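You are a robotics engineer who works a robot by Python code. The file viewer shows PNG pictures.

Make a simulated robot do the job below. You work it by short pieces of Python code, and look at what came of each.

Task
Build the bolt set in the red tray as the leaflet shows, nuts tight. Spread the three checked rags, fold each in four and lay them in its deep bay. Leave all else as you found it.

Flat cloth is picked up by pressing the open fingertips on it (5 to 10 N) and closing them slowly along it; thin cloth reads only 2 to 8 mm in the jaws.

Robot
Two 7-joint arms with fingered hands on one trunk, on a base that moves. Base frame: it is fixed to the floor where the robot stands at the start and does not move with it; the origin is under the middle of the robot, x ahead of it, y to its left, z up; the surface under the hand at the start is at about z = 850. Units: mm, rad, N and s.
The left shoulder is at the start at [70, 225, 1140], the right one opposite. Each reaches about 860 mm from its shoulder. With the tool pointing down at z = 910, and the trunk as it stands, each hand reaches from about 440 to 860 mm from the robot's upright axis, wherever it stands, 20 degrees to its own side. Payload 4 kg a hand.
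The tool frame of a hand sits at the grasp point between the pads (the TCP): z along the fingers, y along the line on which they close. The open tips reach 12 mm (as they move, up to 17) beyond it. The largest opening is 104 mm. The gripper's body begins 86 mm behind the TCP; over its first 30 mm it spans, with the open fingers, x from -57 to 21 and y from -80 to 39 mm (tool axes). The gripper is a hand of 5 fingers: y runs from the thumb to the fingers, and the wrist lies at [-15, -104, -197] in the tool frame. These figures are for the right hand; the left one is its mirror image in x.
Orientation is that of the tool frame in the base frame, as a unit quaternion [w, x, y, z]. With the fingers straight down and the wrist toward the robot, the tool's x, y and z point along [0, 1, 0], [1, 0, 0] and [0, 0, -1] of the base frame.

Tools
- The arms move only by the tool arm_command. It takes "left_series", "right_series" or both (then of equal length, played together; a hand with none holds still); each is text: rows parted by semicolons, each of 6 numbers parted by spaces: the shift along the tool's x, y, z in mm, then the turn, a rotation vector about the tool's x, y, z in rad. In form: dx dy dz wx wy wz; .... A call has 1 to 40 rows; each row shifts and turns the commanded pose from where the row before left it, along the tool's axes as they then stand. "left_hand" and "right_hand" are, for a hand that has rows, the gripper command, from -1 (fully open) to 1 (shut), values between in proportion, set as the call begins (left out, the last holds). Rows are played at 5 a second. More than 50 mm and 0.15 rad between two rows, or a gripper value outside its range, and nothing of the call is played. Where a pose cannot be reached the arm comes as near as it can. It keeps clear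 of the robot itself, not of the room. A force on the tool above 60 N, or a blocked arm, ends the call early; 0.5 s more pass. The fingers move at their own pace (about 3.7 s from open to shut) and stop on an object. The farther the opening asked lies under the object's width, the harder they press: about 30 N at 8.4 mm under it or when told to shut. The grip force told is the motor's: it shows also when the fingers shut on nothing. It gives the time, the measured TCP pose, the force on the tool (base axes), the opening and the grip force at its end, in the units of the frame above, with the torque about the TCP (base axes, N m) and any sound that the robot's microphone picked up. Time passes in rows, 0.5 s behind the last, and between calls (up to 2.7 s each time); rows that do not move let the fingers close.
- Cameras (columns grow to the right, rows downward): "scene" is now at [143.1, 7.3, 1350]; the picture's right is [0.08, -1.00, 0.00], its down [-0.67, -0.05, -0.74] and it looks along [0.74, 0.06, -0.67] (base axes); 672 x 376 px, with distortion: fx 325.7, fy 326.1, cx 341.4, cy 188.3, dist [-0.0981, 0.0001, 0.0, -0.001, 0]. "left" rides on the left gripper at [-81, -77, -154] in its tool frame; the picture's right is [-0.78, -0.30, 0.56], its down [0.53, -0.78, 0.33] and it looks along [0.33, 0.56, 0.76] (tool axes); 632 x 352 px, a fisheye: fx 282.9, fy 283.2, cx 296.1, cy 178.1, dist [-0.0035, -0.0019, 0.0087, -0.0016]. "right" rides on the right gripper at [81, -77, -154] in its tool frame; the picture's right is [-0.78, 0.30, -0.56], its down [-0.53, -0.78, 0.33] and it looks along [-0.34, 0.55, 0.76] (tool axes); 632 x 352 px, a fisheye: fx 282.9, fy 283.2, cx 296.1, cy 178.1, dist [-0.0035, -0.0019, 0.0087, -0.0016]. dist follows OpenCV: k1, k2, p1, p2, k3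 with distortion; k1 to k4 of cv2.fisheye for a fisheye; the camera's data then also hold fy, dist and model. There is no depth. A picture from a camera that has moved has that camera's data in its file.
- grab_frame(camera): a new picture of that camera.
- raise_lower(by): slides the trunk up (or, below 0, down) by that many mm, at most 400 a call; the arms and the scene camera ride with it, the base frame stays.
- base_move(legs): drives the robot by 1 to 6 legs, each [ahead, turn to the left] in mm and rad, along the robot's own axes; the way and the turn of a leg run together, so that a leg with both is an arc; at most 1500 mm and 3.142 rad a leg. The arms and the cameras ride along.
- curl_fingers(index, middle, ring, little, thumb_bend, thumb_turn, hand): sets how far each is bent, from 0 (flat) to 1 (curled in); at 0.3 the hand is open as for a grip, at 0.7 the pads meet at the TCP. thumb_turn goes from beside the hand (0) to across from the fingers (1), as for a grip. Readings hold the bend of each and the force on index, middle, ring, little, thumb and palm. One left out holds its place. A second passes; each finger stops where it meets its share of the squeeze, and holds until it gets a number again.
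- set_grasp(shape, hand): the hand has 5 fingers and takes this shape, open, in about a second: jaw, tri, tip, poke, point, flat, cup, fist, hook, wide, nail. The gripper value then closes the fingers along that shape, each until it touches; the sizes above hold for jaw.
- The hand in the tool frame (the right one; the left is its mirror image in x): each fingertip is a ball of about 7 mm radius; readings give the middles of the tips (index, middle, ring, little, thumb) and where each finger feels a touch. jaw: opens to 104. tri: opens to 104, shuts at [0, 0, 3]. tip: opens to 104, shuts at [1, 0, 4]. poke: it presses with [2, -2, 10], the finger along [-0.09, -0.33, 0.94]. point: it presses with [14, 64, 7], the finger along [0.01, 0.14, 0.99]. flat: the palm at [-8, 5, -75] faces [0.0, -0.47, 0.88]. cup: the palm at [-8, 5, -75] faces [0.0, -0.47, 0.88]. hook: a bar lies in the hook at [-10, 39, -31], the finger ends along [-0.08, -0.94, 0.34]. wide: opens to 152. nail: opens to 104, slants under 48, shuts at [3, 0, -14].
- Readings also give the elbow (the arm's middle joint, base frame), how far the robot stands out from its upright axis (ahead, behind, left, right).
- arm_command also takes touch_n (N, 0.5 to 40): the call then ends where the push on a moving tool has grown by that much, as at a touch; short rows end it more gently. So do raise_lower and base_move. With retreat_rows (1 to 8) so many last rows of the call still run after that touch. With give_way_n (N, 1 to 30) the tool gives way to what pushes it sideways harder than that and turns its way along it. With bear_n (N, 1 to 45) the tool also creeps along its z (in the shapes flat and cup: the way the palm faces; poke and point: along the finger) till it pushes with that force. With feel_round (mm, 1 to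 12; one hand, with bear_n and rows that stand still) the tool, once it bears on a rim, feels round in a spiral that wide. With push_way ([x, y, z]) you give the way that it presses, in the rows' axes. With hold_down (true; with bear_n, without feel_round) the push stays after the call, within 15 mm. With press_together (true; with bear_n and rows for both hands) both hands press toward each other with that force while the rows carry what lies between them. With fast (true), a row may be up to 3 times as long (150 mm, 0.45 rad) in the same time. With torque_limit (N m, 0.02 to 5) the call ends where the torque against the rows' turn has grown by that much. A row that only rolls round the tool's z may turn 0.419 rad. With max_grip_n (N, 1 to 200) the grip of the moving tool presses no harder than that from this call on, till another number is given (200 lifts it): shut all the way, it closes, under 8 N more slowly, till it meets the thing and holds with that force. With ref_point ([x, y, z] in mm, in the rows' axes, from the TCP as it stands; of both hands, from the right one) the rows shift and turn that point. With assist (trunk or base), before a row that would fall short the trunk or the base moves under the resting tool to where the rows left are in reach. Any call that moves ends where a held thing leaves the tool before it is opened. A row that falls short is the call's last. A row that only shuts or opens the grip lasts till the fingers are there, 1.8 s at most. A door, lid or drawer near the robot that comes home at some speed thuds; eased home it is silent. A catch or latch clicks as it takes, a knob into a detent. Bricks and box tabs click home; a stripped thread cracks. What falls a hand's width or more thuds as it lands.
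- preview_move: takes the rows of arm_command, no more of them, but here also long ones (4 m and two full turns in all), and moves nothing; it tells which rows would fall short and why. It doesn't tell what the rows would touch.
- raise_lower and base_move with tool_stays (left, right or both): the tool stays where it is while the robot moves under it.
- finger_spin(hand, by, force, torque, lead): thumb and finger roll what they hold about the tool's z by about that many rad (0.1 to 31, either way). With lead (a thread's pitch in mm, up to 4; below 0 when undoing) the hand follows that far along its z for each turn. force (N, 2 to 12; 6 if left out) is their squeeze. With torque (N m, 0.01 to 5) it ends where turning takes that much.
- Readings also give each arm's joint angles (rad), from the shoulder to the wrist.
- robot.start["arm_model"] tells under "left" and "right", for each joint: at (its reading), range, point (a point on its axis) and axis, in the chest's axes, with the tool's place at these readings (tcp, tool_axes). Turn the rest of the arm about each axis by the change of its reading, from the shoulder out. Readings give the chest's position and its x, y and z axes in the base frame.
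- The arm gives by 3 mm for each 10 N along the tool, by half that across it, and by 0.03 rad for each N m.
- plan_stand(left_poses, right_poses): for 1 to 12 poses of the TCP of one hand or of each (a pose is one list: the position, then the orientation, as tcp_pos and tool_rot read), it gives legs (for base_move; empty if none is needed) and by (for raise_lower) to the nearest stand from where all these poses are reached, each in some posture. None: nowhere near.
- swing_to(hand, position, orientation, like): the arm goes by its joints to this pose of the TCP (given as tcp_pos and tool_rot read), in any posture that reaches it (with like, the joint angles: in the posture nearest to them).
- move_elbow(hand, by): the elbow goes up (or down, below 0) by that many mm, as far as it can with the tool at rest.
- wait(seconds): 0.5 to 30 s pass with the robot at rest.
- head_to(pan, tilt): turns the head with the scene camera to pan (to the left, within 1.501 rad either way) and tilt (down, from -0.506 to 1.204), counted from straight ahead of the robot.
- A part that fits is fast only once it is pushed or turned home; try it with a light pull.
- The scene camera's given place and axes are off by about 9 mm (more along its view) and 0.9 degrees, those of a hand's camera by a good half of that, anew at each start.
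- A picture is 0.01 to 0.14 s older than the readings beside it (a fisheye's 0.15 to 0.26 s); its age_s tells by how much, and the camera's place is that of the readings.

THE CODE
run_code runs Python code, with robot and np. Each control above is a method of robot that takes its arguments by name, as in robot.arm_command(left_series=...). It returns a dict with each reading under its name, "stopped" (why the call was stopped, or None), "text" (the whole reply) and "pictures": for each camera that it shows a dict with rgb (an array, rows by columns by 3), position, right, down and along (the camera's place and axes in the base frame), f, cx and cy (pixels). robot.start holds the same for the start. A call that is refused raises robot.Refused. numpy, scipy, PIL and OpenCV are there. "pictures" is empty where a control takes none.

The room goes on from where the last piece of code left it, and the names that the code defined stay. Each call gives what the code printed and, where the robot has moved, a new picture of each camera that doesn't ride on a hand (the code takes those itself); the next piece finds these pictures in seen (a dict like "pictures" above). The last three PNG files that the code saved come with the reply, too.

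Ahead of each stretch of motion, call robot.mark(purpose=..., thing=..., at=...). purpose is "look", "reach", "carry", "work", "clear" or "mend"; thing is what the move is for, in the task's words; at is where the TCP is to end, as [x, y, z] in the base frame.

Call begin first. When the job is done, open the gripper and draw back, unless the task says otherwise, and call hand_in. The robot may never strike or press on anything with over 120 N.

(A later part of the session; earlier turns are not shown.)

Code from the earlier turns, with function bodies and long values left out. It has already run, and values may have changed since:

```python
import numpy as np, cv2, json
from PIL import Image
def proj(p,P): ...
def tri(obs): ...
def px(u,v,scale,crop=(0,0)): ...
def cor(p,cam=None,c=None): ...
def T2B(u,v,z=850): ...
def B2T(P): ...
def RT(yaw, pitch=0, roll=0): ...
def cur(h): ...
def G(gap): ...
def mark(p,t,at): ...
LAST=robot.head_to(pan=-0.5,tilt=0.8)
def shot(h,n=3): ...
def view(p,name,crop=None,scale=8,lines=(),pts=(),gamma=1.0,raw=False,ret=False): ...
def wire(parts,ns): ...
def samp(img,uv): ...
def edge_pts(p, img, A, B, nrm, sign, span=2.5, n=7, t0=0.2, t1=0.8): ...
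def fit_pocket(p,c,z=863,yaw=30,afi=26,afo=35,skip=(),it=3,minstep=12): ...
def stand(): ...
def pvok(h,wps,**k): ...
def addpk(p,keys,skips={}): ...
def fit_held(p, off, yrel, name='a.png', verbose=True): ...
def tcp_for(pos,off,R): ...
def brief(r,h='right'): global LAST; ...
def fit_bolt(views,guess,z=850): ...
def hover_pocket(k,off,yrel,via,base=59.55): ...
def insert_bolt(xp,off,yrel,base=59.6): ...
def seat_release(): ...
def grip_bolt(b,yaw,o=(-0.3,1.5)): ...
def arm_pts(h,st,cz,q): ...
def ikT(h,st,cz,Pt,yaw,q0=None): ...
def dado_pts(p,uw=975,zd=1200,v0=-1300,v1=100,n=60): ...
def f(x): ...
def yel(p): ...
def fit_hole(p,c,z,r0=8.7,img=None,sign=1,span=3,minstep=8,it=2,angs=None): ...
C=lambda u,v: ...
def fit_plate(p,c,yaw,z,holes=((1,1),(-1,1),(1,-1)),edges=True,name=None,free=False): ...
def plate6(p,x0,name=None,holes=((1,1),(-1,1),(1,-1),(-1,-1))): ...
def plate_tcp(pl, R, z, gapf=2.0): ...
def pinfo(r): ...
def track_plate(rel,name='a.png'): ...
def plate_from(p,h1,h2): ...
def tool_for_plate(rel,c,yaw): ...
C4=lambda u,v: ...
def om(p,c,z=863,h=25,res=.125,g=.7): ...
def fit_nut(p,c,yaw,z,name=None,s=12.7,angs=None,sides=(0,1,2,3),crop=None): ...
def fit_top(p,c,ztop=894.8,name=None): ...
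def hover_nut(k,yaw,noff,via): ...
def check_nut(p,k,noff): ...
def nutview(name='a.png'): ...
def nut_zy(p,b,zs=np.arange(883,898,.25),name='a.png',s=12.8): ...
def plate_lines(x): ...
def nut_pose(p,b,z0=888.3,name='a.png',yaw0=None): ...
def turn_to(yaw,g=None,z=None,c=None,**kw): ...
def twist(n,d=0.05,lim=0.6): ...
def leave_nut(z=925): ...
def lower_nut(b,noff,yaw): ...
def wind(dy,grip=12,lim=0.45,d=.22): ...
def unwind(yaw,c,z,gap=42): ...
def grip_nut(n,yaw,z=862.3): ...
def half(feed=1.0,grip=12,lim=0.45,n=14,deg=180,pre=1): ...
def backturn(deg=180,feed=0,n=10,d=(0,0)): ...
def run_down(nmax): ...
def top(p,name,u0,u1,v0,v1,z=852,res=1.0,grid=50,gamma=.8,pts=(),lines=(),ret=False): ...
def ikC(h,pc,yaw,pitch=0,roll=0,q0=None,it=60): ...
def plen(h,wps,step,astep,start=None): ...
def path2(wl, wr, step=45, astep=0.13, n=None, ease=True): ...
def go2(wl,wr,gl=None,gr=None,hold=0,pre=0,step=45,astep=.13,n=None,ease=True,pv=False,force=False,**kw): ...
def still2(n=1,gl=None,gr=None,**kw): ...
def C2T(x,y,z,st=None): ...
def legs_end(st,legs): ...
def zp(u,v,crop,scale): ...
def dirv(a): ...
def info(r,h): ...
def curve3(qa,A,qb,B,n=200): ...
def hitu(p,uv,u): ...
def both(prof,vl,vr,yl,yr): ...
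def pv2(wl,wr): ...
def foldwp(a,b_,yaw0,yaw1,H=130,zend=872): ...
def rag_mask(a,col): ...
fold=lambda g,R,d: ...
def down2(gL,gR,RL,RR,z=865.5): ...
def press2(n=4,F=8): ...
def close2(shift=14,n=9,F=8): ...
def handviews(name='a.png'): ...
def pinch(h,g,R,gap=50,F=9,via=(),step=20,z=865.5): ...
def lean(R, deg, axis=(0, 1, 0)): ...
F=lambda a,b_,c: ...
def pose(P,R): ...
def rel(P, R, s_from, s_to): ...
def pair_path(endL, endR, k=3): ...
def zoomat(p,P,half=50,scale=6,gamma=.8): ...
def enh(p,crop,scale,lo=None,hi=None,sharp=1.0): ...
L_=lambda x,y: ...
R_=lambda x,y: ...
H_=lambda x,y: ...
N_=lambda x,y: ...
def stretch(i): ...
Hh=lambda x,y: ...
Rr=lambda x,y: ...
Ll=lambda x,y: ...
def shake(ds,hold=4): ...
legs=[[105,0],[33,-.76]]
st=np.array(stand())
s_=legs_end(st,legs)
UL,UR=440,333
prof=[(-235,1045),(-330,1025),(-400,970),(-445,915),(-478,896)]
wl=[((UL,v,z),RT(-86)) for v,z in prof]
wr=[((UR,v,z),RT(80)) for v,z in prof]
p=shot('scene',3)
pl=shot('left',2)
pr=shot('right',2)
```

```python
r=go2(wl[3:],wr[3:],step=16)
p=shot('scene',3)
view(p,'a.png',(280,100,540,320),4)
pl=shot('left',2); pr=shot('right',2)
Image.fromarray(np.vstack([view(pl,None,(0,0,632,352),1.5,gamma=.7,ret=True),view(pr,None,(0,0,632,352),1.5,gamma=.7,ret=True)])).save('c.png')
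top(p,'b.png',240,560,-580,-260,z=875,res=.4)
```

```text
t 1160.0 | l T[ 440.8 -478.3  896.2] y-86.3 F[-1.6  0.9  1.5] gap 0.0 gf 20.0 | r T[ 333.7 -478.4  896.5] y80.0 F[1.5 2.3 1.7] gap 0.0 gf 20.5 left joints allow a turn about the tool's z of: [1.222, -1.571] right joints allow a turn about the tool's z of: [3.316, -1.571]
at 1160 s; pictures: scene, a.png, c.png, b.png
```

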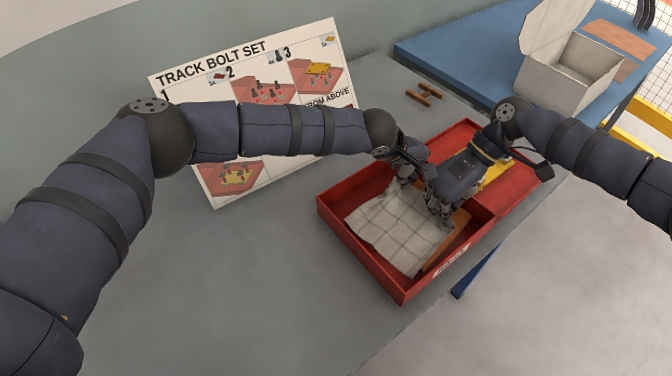

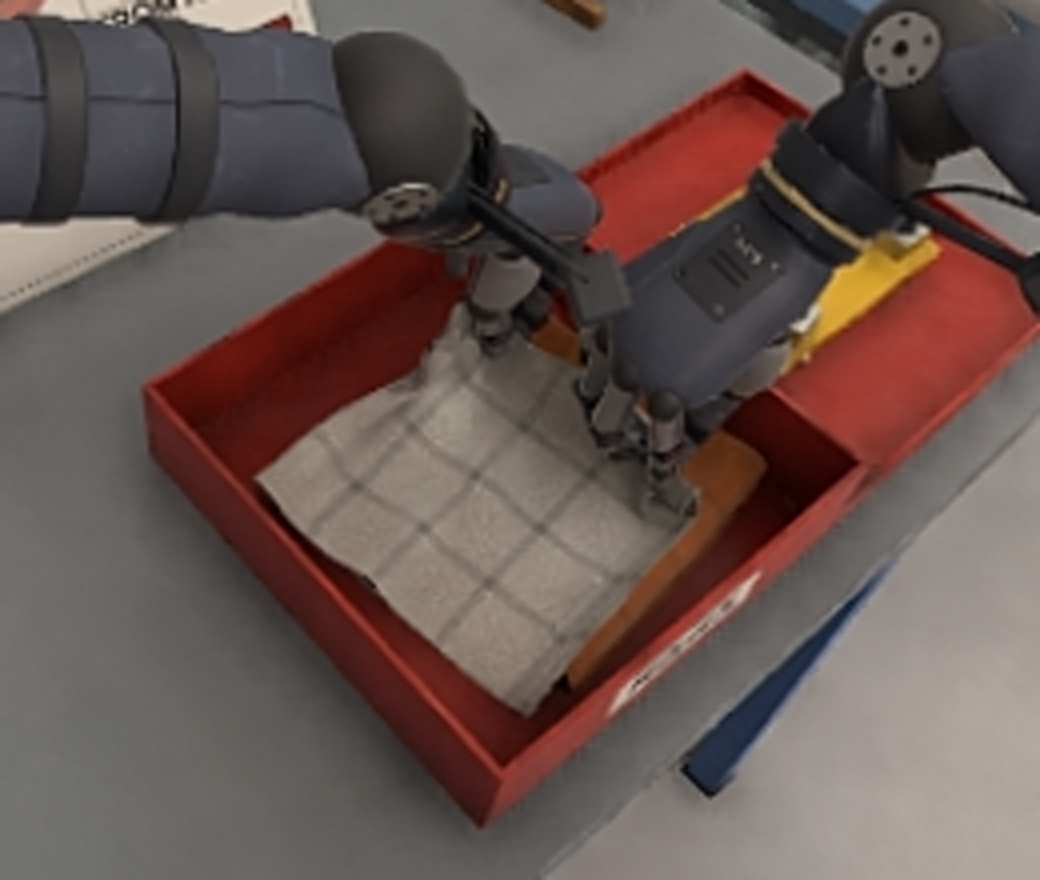

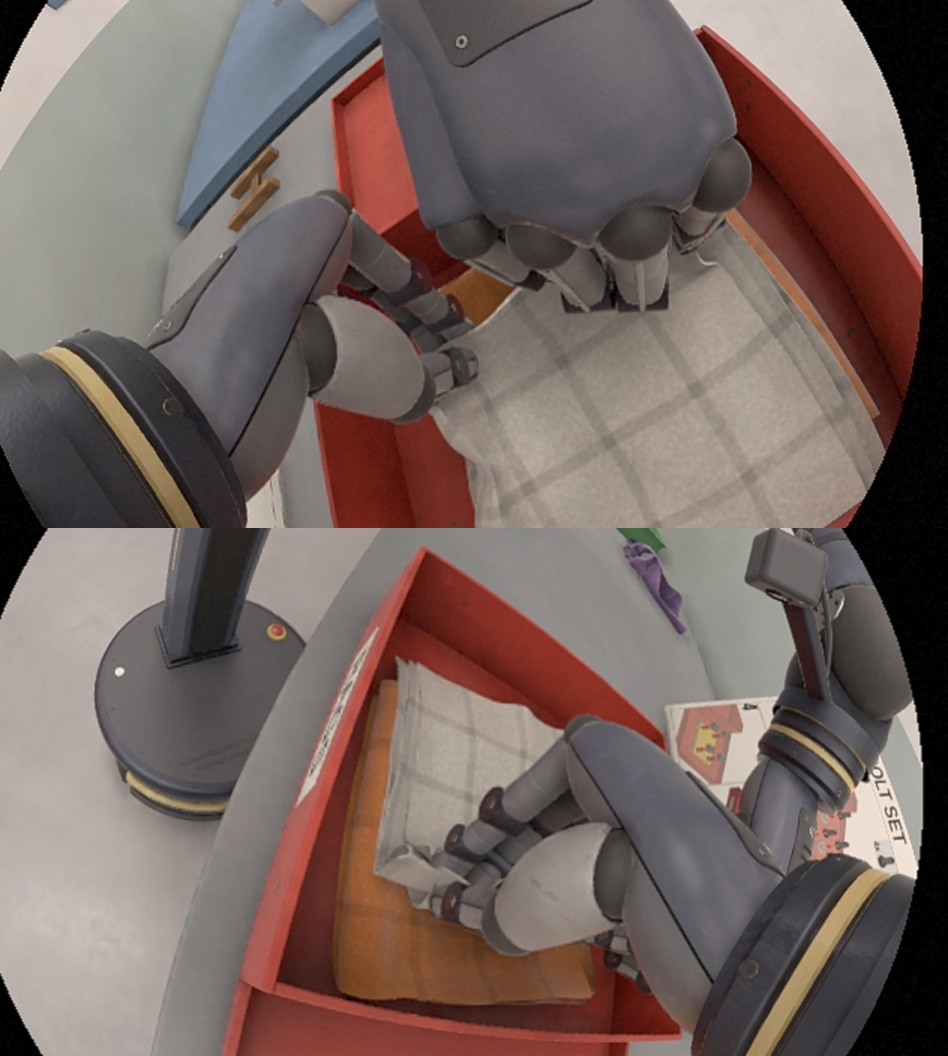

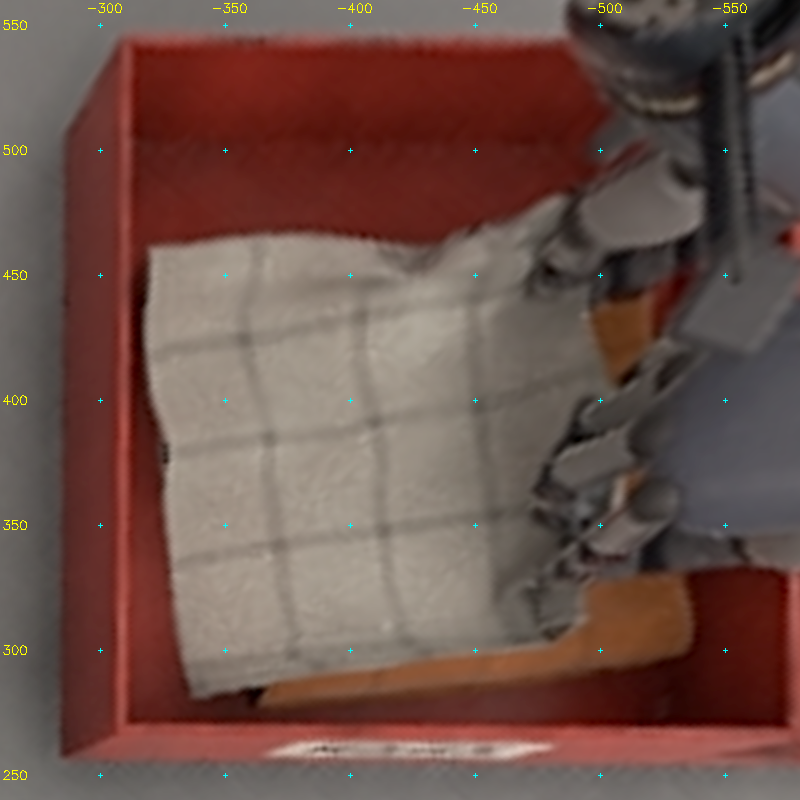

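```python
mark('clear','white checked rag',(386,-470,1000))
r=go2([((440,-478,899),RT(-86)),((440,-477,950),RT(-86))],[((333,-478,899),RT(80)),((333,-477,950),RT(80))],gl=G(26),gr=G(26),pre=4,step=14)
p=shot('scene',3)
view(p,'a.png',(280,100,540,320),4)
pl=shot('left',2); pr=shot('right',2)
Image.fromarray(np.vstack([view(pl,None,(0,0,632,352),1.5,gamma=.7,ret=True),view(pr,None,(0,0,632,352),1.5,gamma=.7,ret=True)])).save('c.png')
top(p,'b.png',240,560,-580,-260,z=875,res=.4)
```

```text
t 1163.3 | l T[ 439.6 -476.9  950.3] y-85.8 F[-0.6 -0.4  0.3] gap 28.1 gf 0.1 | r T[ 332.6 -477.6  950. ] y80.0 F[ 1.2  1.  -1.3] gap 27.7 gf 0.1 left joints allow a turn about the tool's z of: [1.222, -1.571] right joints allow a turn about the tool's z of: [3.316, -1.571]
at 1163 s; pictures: scene, a.png, c.png, b.png
```

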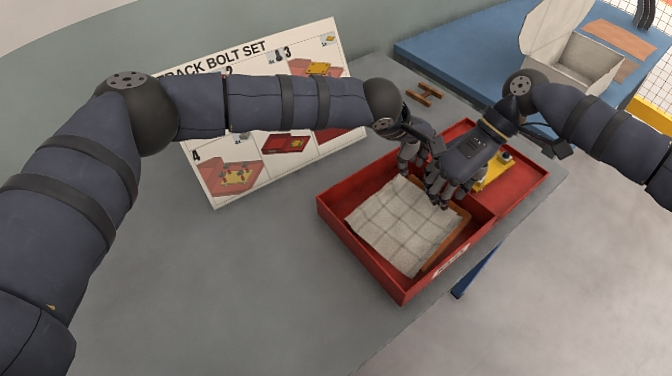

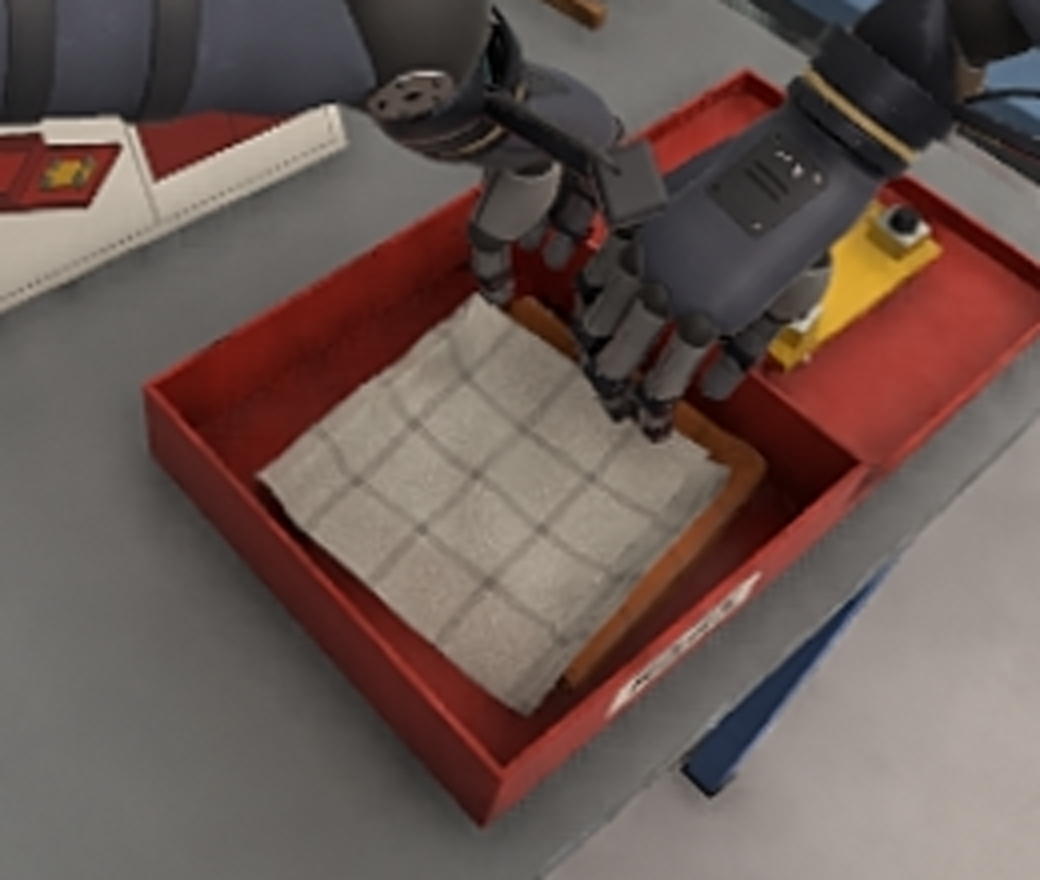

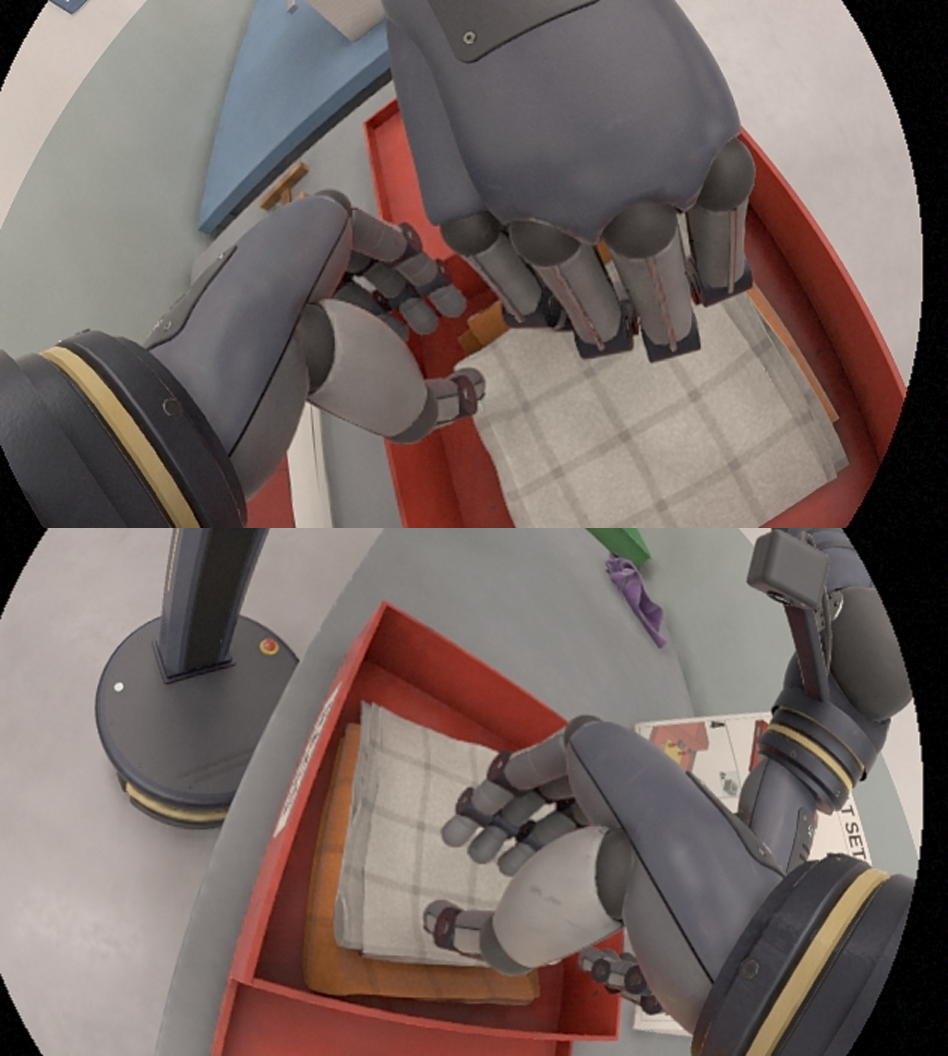

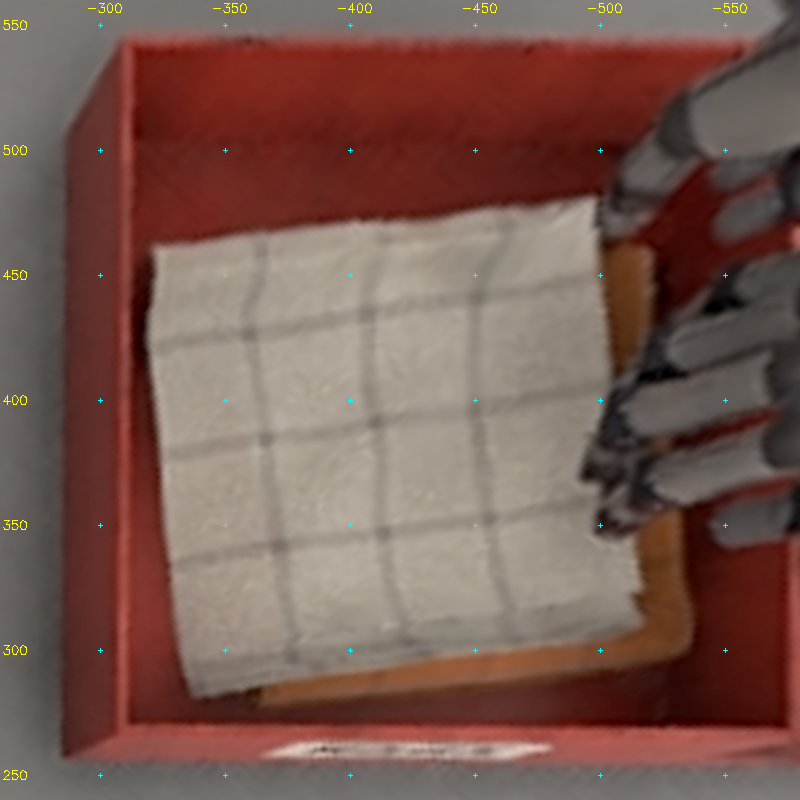

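```python
st=np.array(stand()); print(st, LAST['text'][-900:])
legs=[[-190,0.95],[280,0.16]]
s1=legs_end(st,legs[:1]); s_=legs_end(st,legs); print(s1,s_,np.degrees(s_[2]))
def RP(x,y,z,yaw,s,pitch=0):
    c,sn=np.cos(s[2]),np.sin(s[2]); return (np.array([s[0]+c*x-sn*y,s[1]+sn*x+c*y,z]),RT(yaw+np.degrees(s[2]),pitch))
eL=RP(470,190,1060,-15,st); eR=RP(470,-190,1060,15,st); print(eL[0],eR[0])
wl=[((445,-450,1000),RT(-82)),eL]; wr=[((320,-478,1000),RT(70)),eR]
print(go2(wl,wr,pv=True))
```

```text
[ 62.99 -14.62  -0.75] : [0.003, -0.133, 0.991, 0.002]
right_force: [1.2, 1.0, -1.3]
right_torque: [-0.12, 0.13, -0.12]
right_finger_gap: 27.7
right_grasp_force: 0.1
right_shape: jaw
right_bend: [0.61, 0.6, 0.6, 0.6, 0.59, 1.0]
right_finger forces: [0.0, 0.1, 0.1, 0.1, 0.1, 0.0]
right_fingertips: [[5.8, 20.2, 4.2], [-11.5, 20.3, 4.0], [-28.5, 20.2, 0.6], [-42.6, 23.0, -12.3], [-0.2, -20.5, 3.1]]
right_joint angles: [1.265, 0.668, -1.429, 1.354, 2.0, -1.422, -1.553]
right_elbow: [251.0, -481.0, 1183.0]
left joints allow a turn about the tool's z of: [1.222, -1.571]
right joints allow a turn about the tool's z of: [3.316, -1.571]
trunk travel left (down, up): [-757.0, 183.0]
robot x, y, heading: [62.6, 14.4, -0.309]
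stands out: [660.0, 270.0, 340.0, 490.0]
chest position: [63.2, 13.7, 1261.3]
chest axes: [[0.9528, -0.3035, -0.0002], [0.3035, 0.9528, 0.0001], [0.0002, -0.0001, 1.0]]
head pan, tilt: [0.101, 0.901]
[-113.07   35.04    0.2 ] [155.73 112.35   0.36] 20.62982549695409
[ 536.41 -195.94 1060.  ] [ 277.4 -474.  1060. ]
True
at 1163 s; pictures: scene
```

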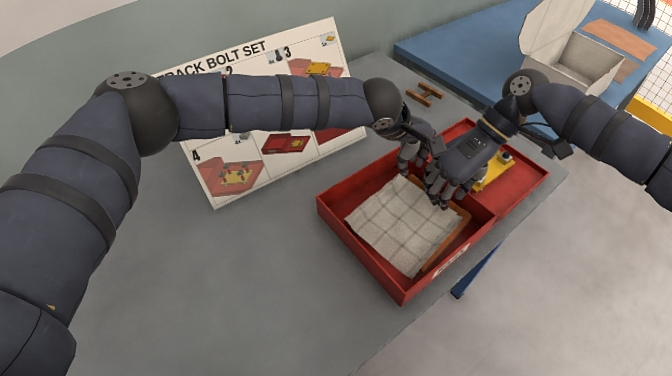

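```python
mark('clear','white checked rag',tuple(eR[0]))
r=go2(wl,wr,gl=G(48),gr=G(48))
legs=[[-190,0.95],[272,0.16]]
s_=legs_end(np.array(stand()),legs)
mark('reach','purple checked rag',tuple(RP(470,190,1060,-15,s_)[0]))
r=brief(robot.base_move(legs=legs),'both')
print(stand(),np.degrees(stand()[2]))
p=shot('scene',4)
pl=shot('left',3); pr=shot('right',3)
Image.fromarray(np.vstack([view(pl,None,(0,0,632,352),1.5,gamma=.7,ret=True),view(pr,None,(0,0,632,352),1.5,gamma=.7,ret=True)])).save('c.png')
top(p,'b.png',640,960,190,530,z=860,res=.33,gamma=.6)
```

```text
t 1167.1 | l T[ 536.2 -195.6 1058.6] y-58.1 F[-0.6  1.6  1.1] gap 47.9 gf 0.0 | r T[ 278.1 -474.1 1060.6] y-27.9 F[1.7 1.9 0.1] gap 48.6 gf 0.1 left joints allow a turn about the tool's z of: [3.84, -1.92] right joints allow a turn about the tool's z of: [1.92, -3.84]
t 1171.9 | l T[ 523.8  456.4 1058.2] y5.7 F[-0.5  0.1  0.4] gap 47.9 gf 0.1 | r T[ 659.3  101.6 1059.9] y35.7 F[ 0.   1.4 -0.1] gap 48.6 gf 0.1
(np.float64(152.38443299984414), np.float64(112.2434166413158), np.float64(0.3616497583533434)) 20.721004815572666
at 1172 s; pictures: scene, c.png, b.png
```

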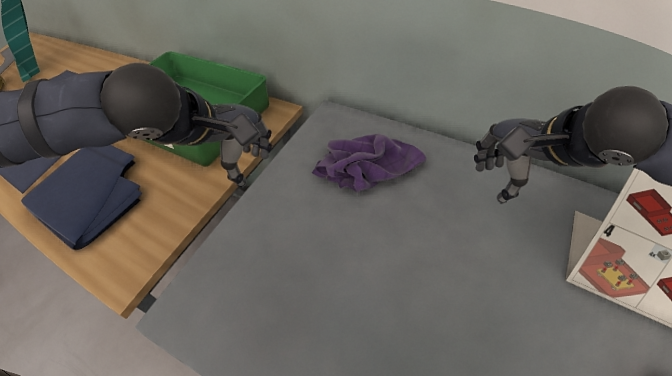

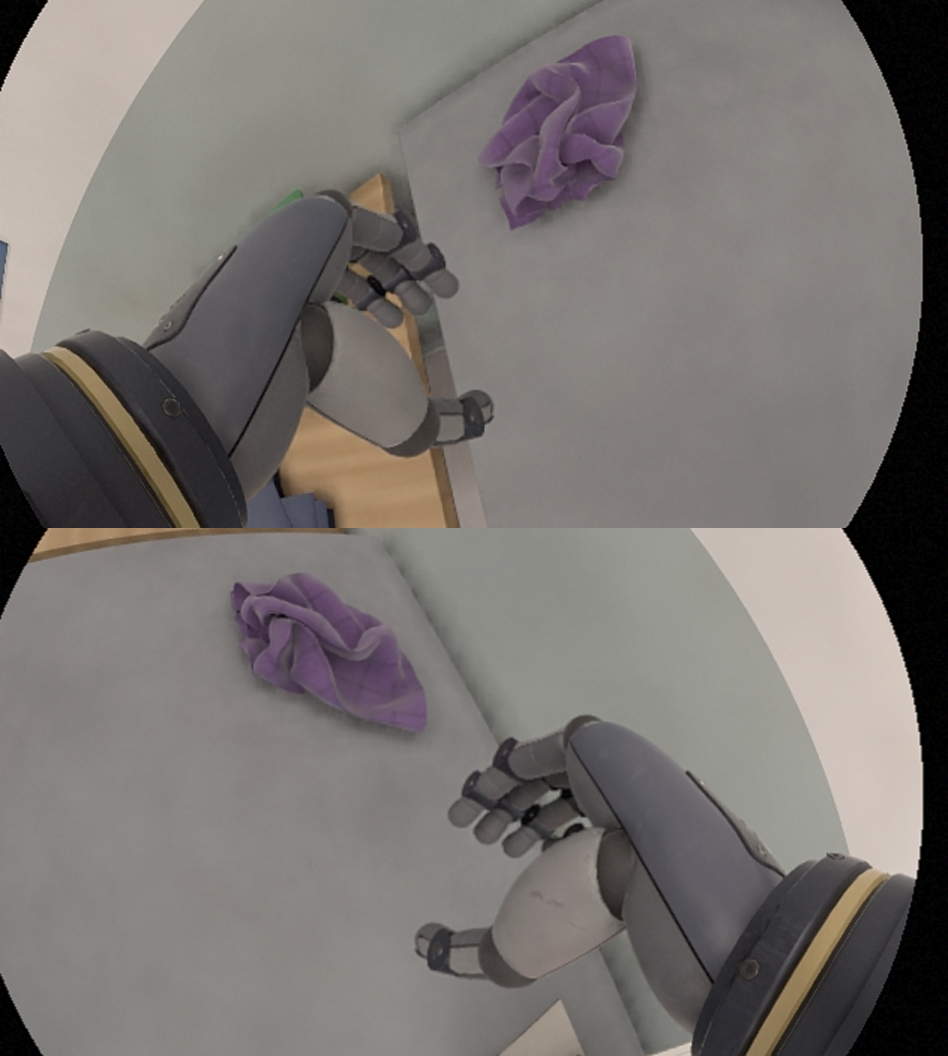

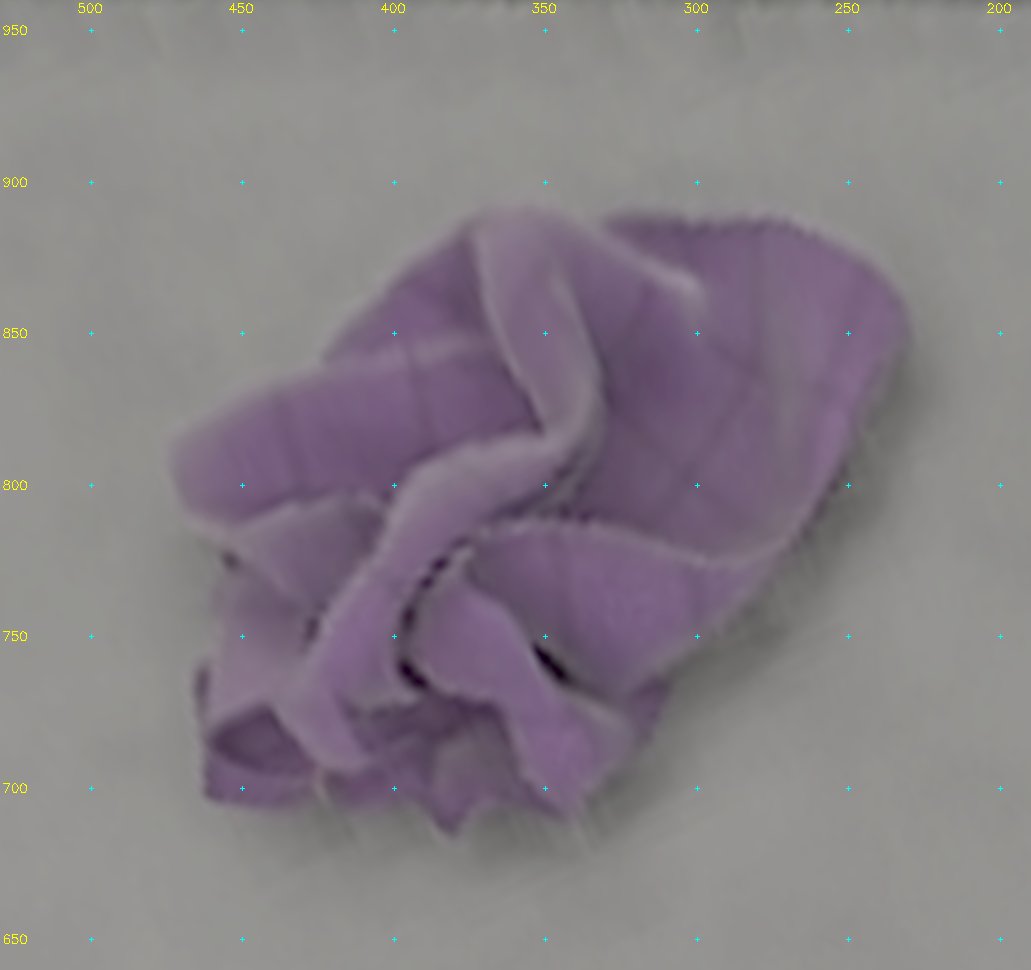

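```python
Image.fromarray(enh(p,(305,125,435,200),9)).save('a.png')
Image.fromarray(enh(pl,(305,12,440,162),8)).save('b.png')
Image.fromarray(enh(pr,(145,20,295,145),8)).save('c.png')
```

```text
at 1172 s; pictures: a.png, b.png, c.png
```

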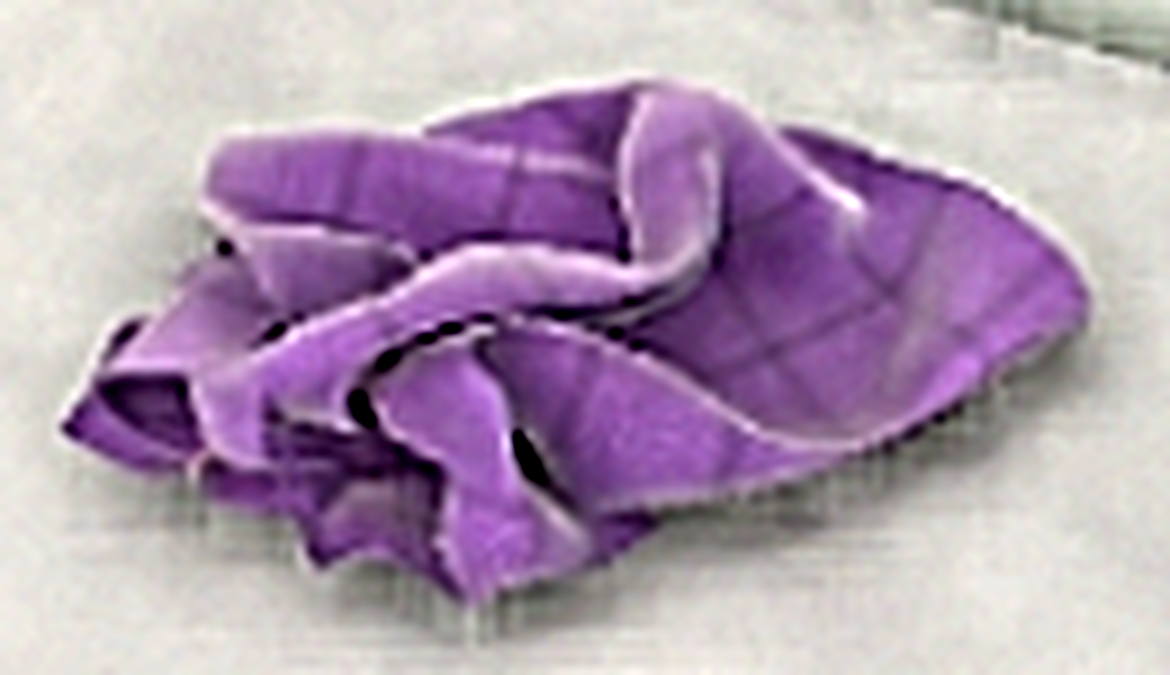

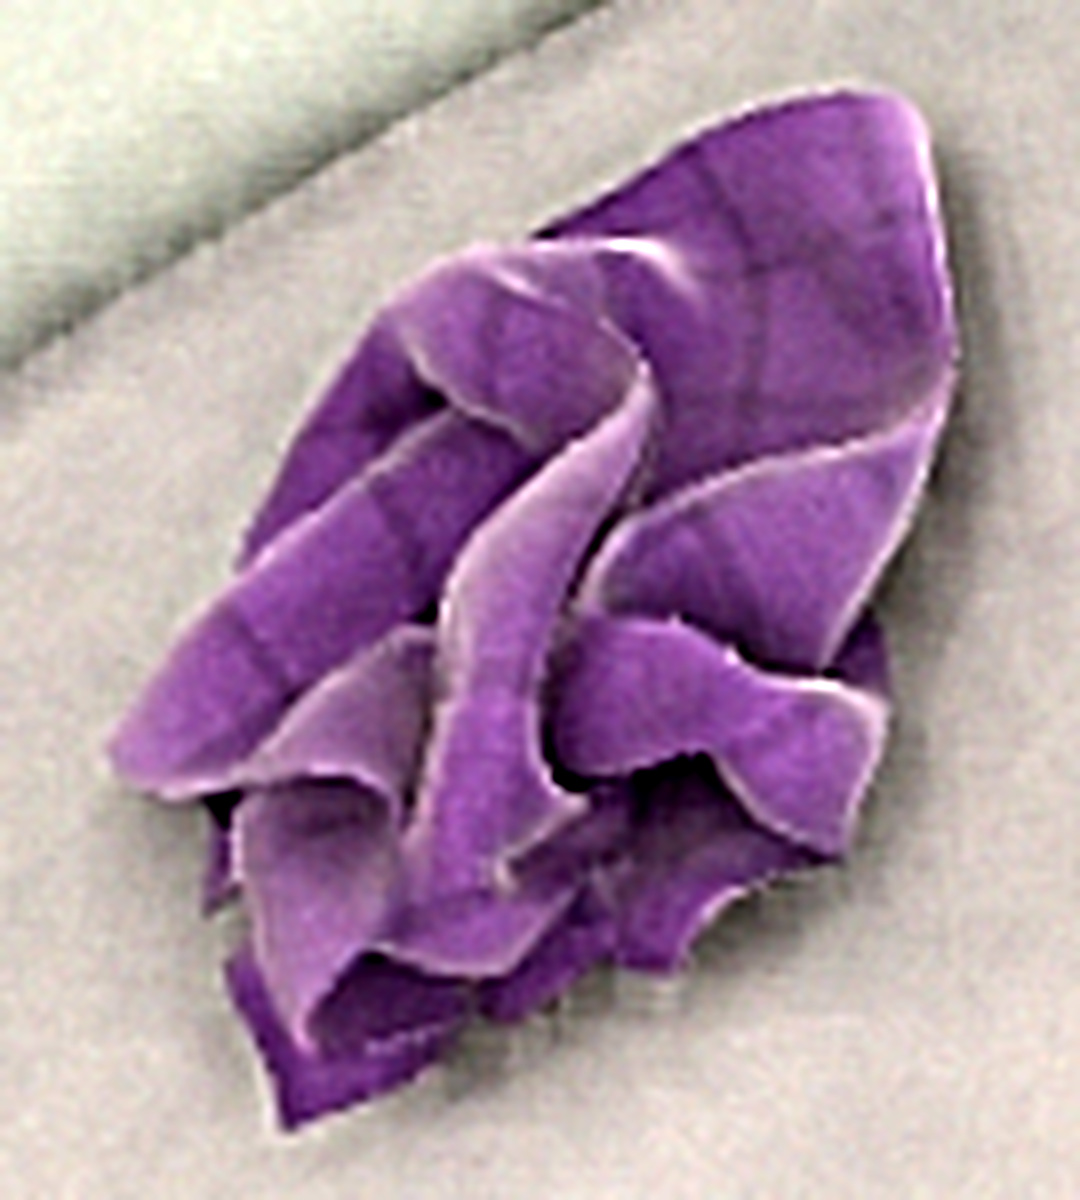

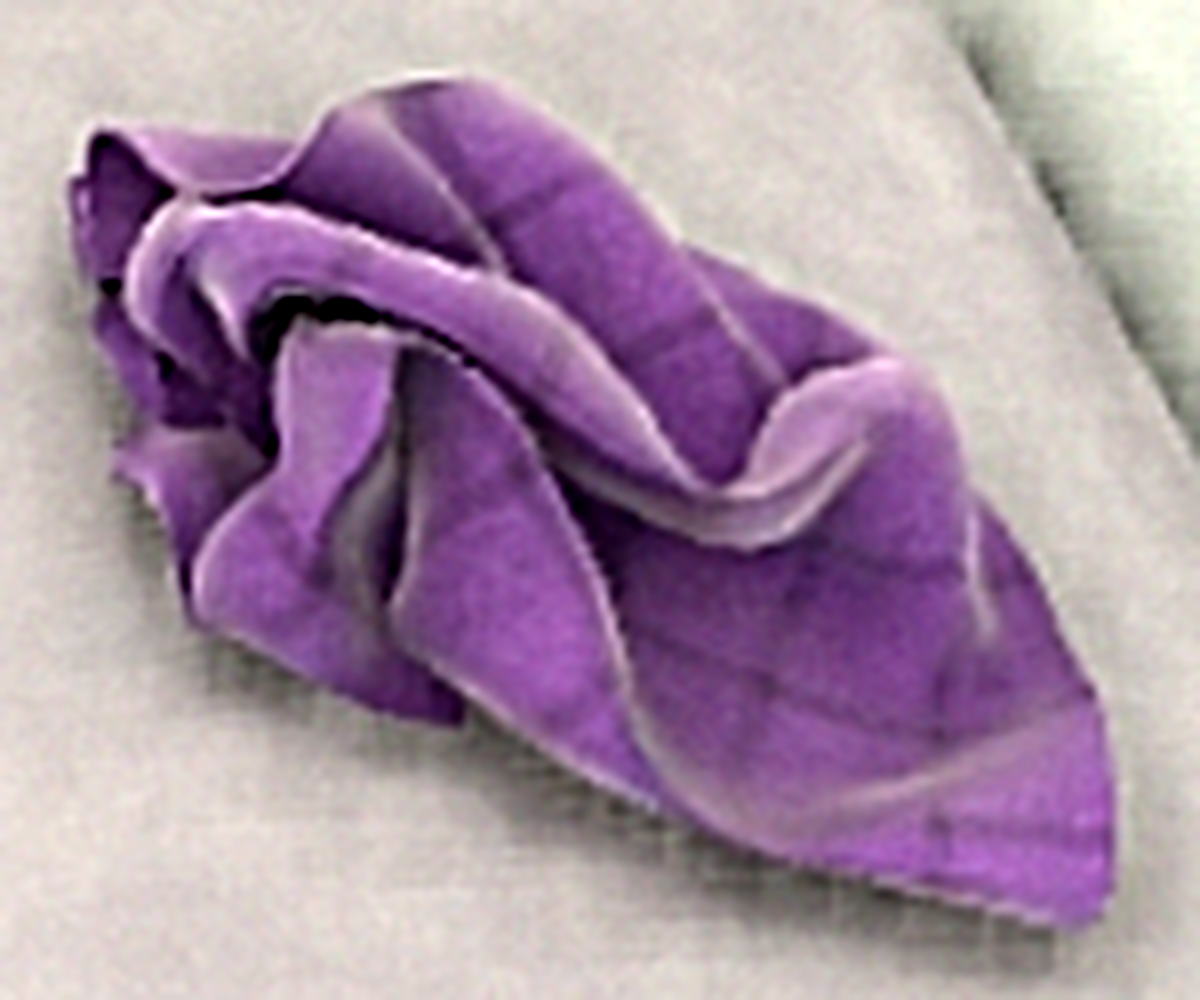

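```python
cs,cl,cr=(305,125,435,200),(305,12,440,162),(145,20,295,145)
K={'A':((100,378),(305,1050),(100,135)),'B':((62,428),(288,1130),(72,180)),'C':((320,568),(672,968),(115,465)),'D':((480,600),(840,855),(200,620)),'E':((250,468),(505,975),(135,310)),'apex':((1088,300),(900,100),(1095,920)),'F':((205,195),(112,760),(400,85)),'G':((190,378),(375,948),(185,205)),'H':((440,470),(710,755),(272,470))}
for k,(a,b,c) in K.items():
    print(k,tri([(cor(p),px(*a,9,cs)),(cor(pl),px(*b,8,cl)),(cor(pr),px(*c,8,cr))]))
```

```text
A (array([442.07, 707.86, 877.3 ]), [array([0.4, 0.8]), array([-1.2, -0.7]), array([-0.4, -0.2])])
B (array([439.28, 724.66, 847.15]), [array([0.5, 0.3]), array([-0.6,  0.1]), array([-0.2, -0.2])])
C (array([461.49, 641.47, 852.59]), [array([ 0.5, -0.5]), array([-0.2,  0.6]), array([-0.5,  0.3])])
D (array([483.79, 607.54, 852.68]), [array([-0.3,  0. ]), array([-0.2, -0.6]), array([-0.2,  0.5])])
E (array([458.91, 670.37, 866.05]), [array([-0.5, -0. ]), array([-0. , -0.7]), array([-0.2,  0.5])])
apex (array([675.48, 573.87, 863.49]), [array([ 0.5, -0.2]), array([1.2, 1.5]), array([ 1. , -1.5])])
F (array([506.91, 748.69, 879.92]), [array([ 0.2, -1.5]), array([3.6, 3.4]), array([ 1.8, -1.9])])
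G (array([463.16, 696.18, 873.87]), [array([0.8, 0.4]), array([-1.1, -0. ]), array([-0.5, -0.2])])
H (array([489.37, 626.06, 880.94]), [array([1. , 0.4]), array([-0.7,  0.5]), array([-0.3, -0.8])])
at 1172 s; pictures: none, as the robot has not moved
```

```python
mark('reach','purple checked rag',(645,490,925))
r=go2([((645,488,925),RT(-30))],[((680,275,925),RT(55))])
pl=shot('left',4); pr=shot('right',4)
print(proj(pl,T2B(710,410,865)),proj(pr,T2B(710,410,865)))
c=proj(pl,T2B(735,400,865)).astype(int); cl=(c[0]-110,max(0,c[1]-90),c[0]+110,max(0,c[1]-90)+180)
c=proj(pr,T2B(735,400,865)).astype(int); cr=(c[0]-100,max(0,c[1]-90),c[0]+120,max(0,c[1]-90)+180)
print(cl,cr)
Image.fromarray(enh(pl,cl,6)).save('b.png')
Image.fromarray(enh(pr,cr,6)).save('c.png')
```

```text
t 1173.5 | l T[644.5 487.3 925.6] y-30.1 F[-1.3  1.4  1.5] gap 47.9 gf 0.1 | r T[678.2 274.8 925.6] y54.9 F[-0.9  1.3  1.5] gap 48.6 gf 0.1 left joints allow a turn about the tool's z of: [1.745, 0.0] right joints allow a turn about the tool's z of: [2.618, -2.967]
[328.21 139.39] [262.63 107.61]
(np.int64(205), np.int64(33), np.int64(425), np.int64(213)) (np.int64(184), np.int64(28), np.int64(404), np.int64(208))
at 1173 s; pictures: scene, b.png, c.png
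```

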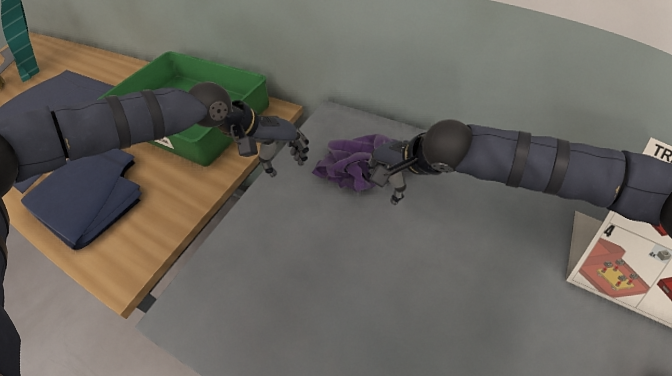

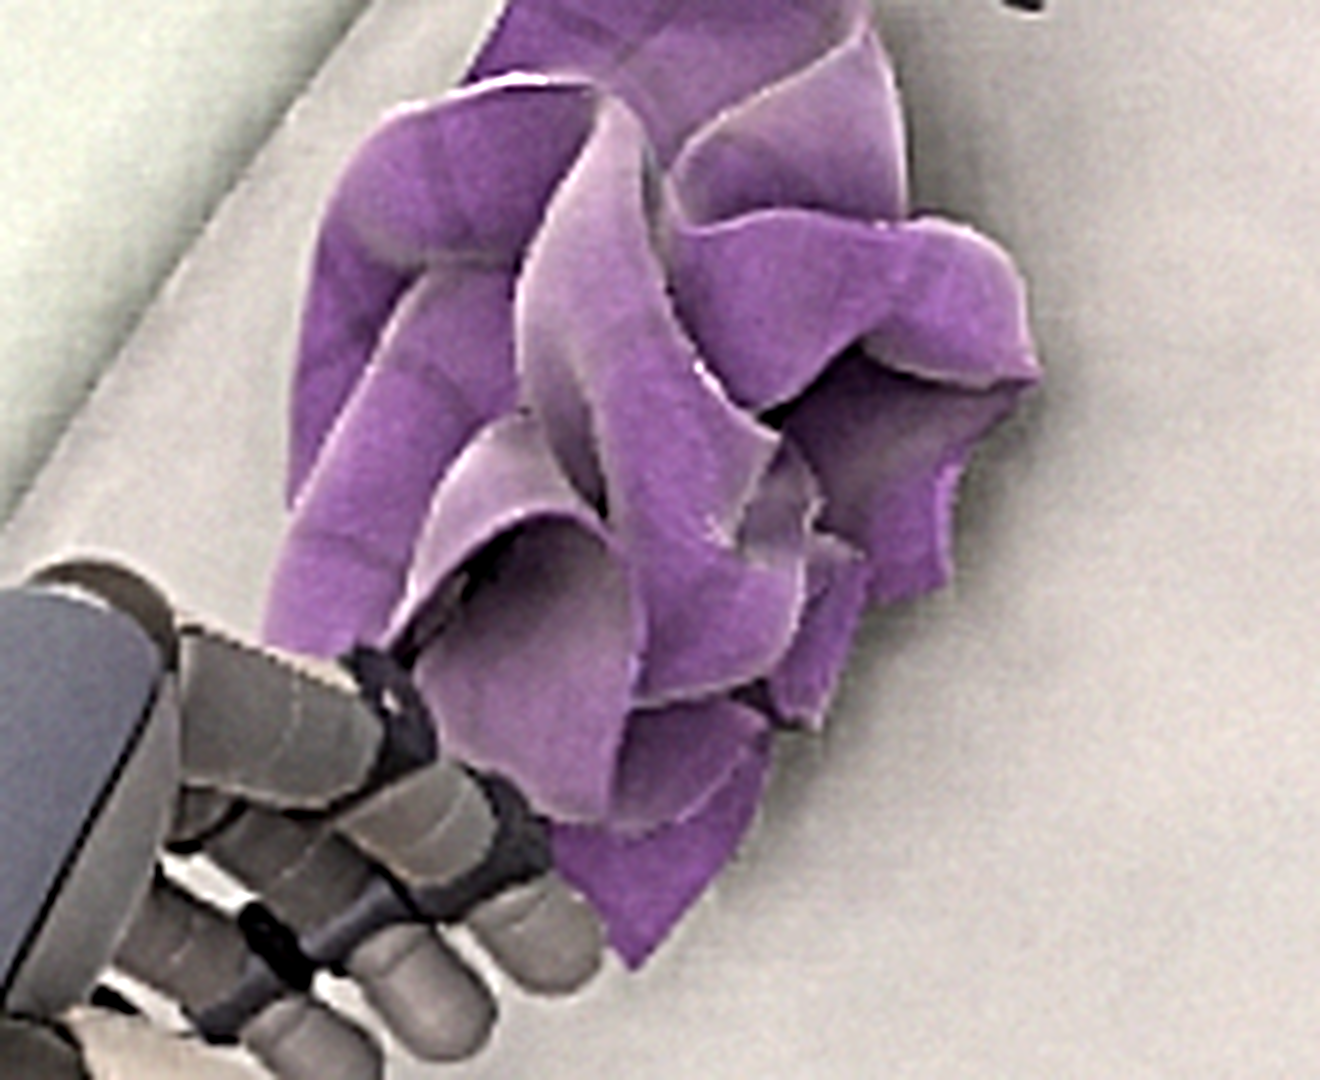

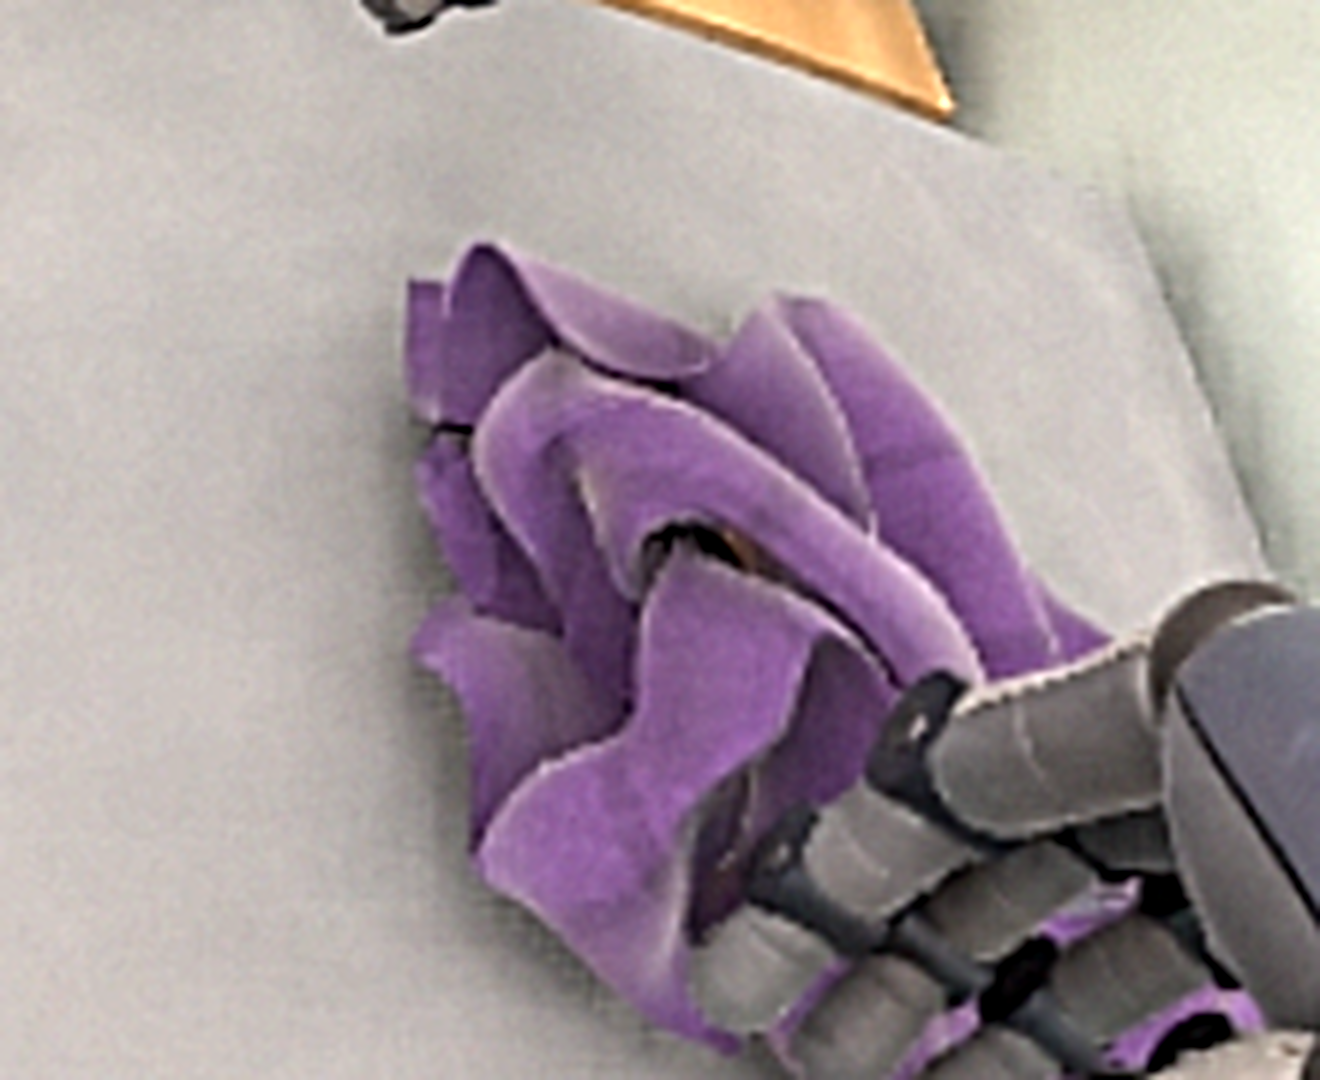

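```python
K={'Dbot':((1035,378),(478,860)),'H':((860,345),(630,725)),'C':((947,585),(415,655)),'B':((632,968),(408,282)),'fold':((770,722),(425,425)),'A':((610,820),(482,243)),'arch':((690,235),(812,635))}
for k,(b,c) in K.items():
    X,e=tri([(cor(pl),px(*b,6,cl)),(cor(pr),px(*c,6,cr))]); print(k,np.round(B2T(X),1),e)
a=top(pl,None,660,800,280,490,z=862,res=.25,grid=20,gamma=.6,ret=True); b=top(pr,None,660,800,280,490,z=862,res=.25,grid=20,gamma=.6,ret=True)
Image.fromarray(np.vstack([a,b])).save('a.png')
print(B2T(pl['position']),B2T(pr['position']))
print(LAST['left_joint angles'],LAST['right_joint angles'])
```

```text
Dbot [693.6 342.9 857.6] [array([0.3, 0.1]), array([ 0.3, -0.1])]
H [712.1 357.3 879.9] [array([0.4, 0.2]), array([ 0.4, -0.1])]
C [692.1 382.5 851.2] [array([0.1, 0.1]), array([ 0.1, -0. ])]
B [704.7 466.2 851.7] [array([1.1, 0.6]), array([ 1.1, -0.3])]
fold [694.5 420.2 867.1] [array([2.1, 1. ]), array([ 2.1, -0.6])]
A [699.3 447.9 885. ] [array([0.7, 0.4]), array([ 0.7, -0.2])]
arch [728.6 360.4 909.2] [array([1.3, 0.7]), array([ 1.5, -0.5])]
[ 536.99  456.5  1079.1 ] [ 566.74  258.05 1080.1 ]
[1.414, 0.808, -1.768, 1.518, 1.632, -0.621, -0.248] [1.272, 0.562, -1.614, 1.742, 0.834, -0.918, 0.794]
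at 1173 s; pictures: a.png
```

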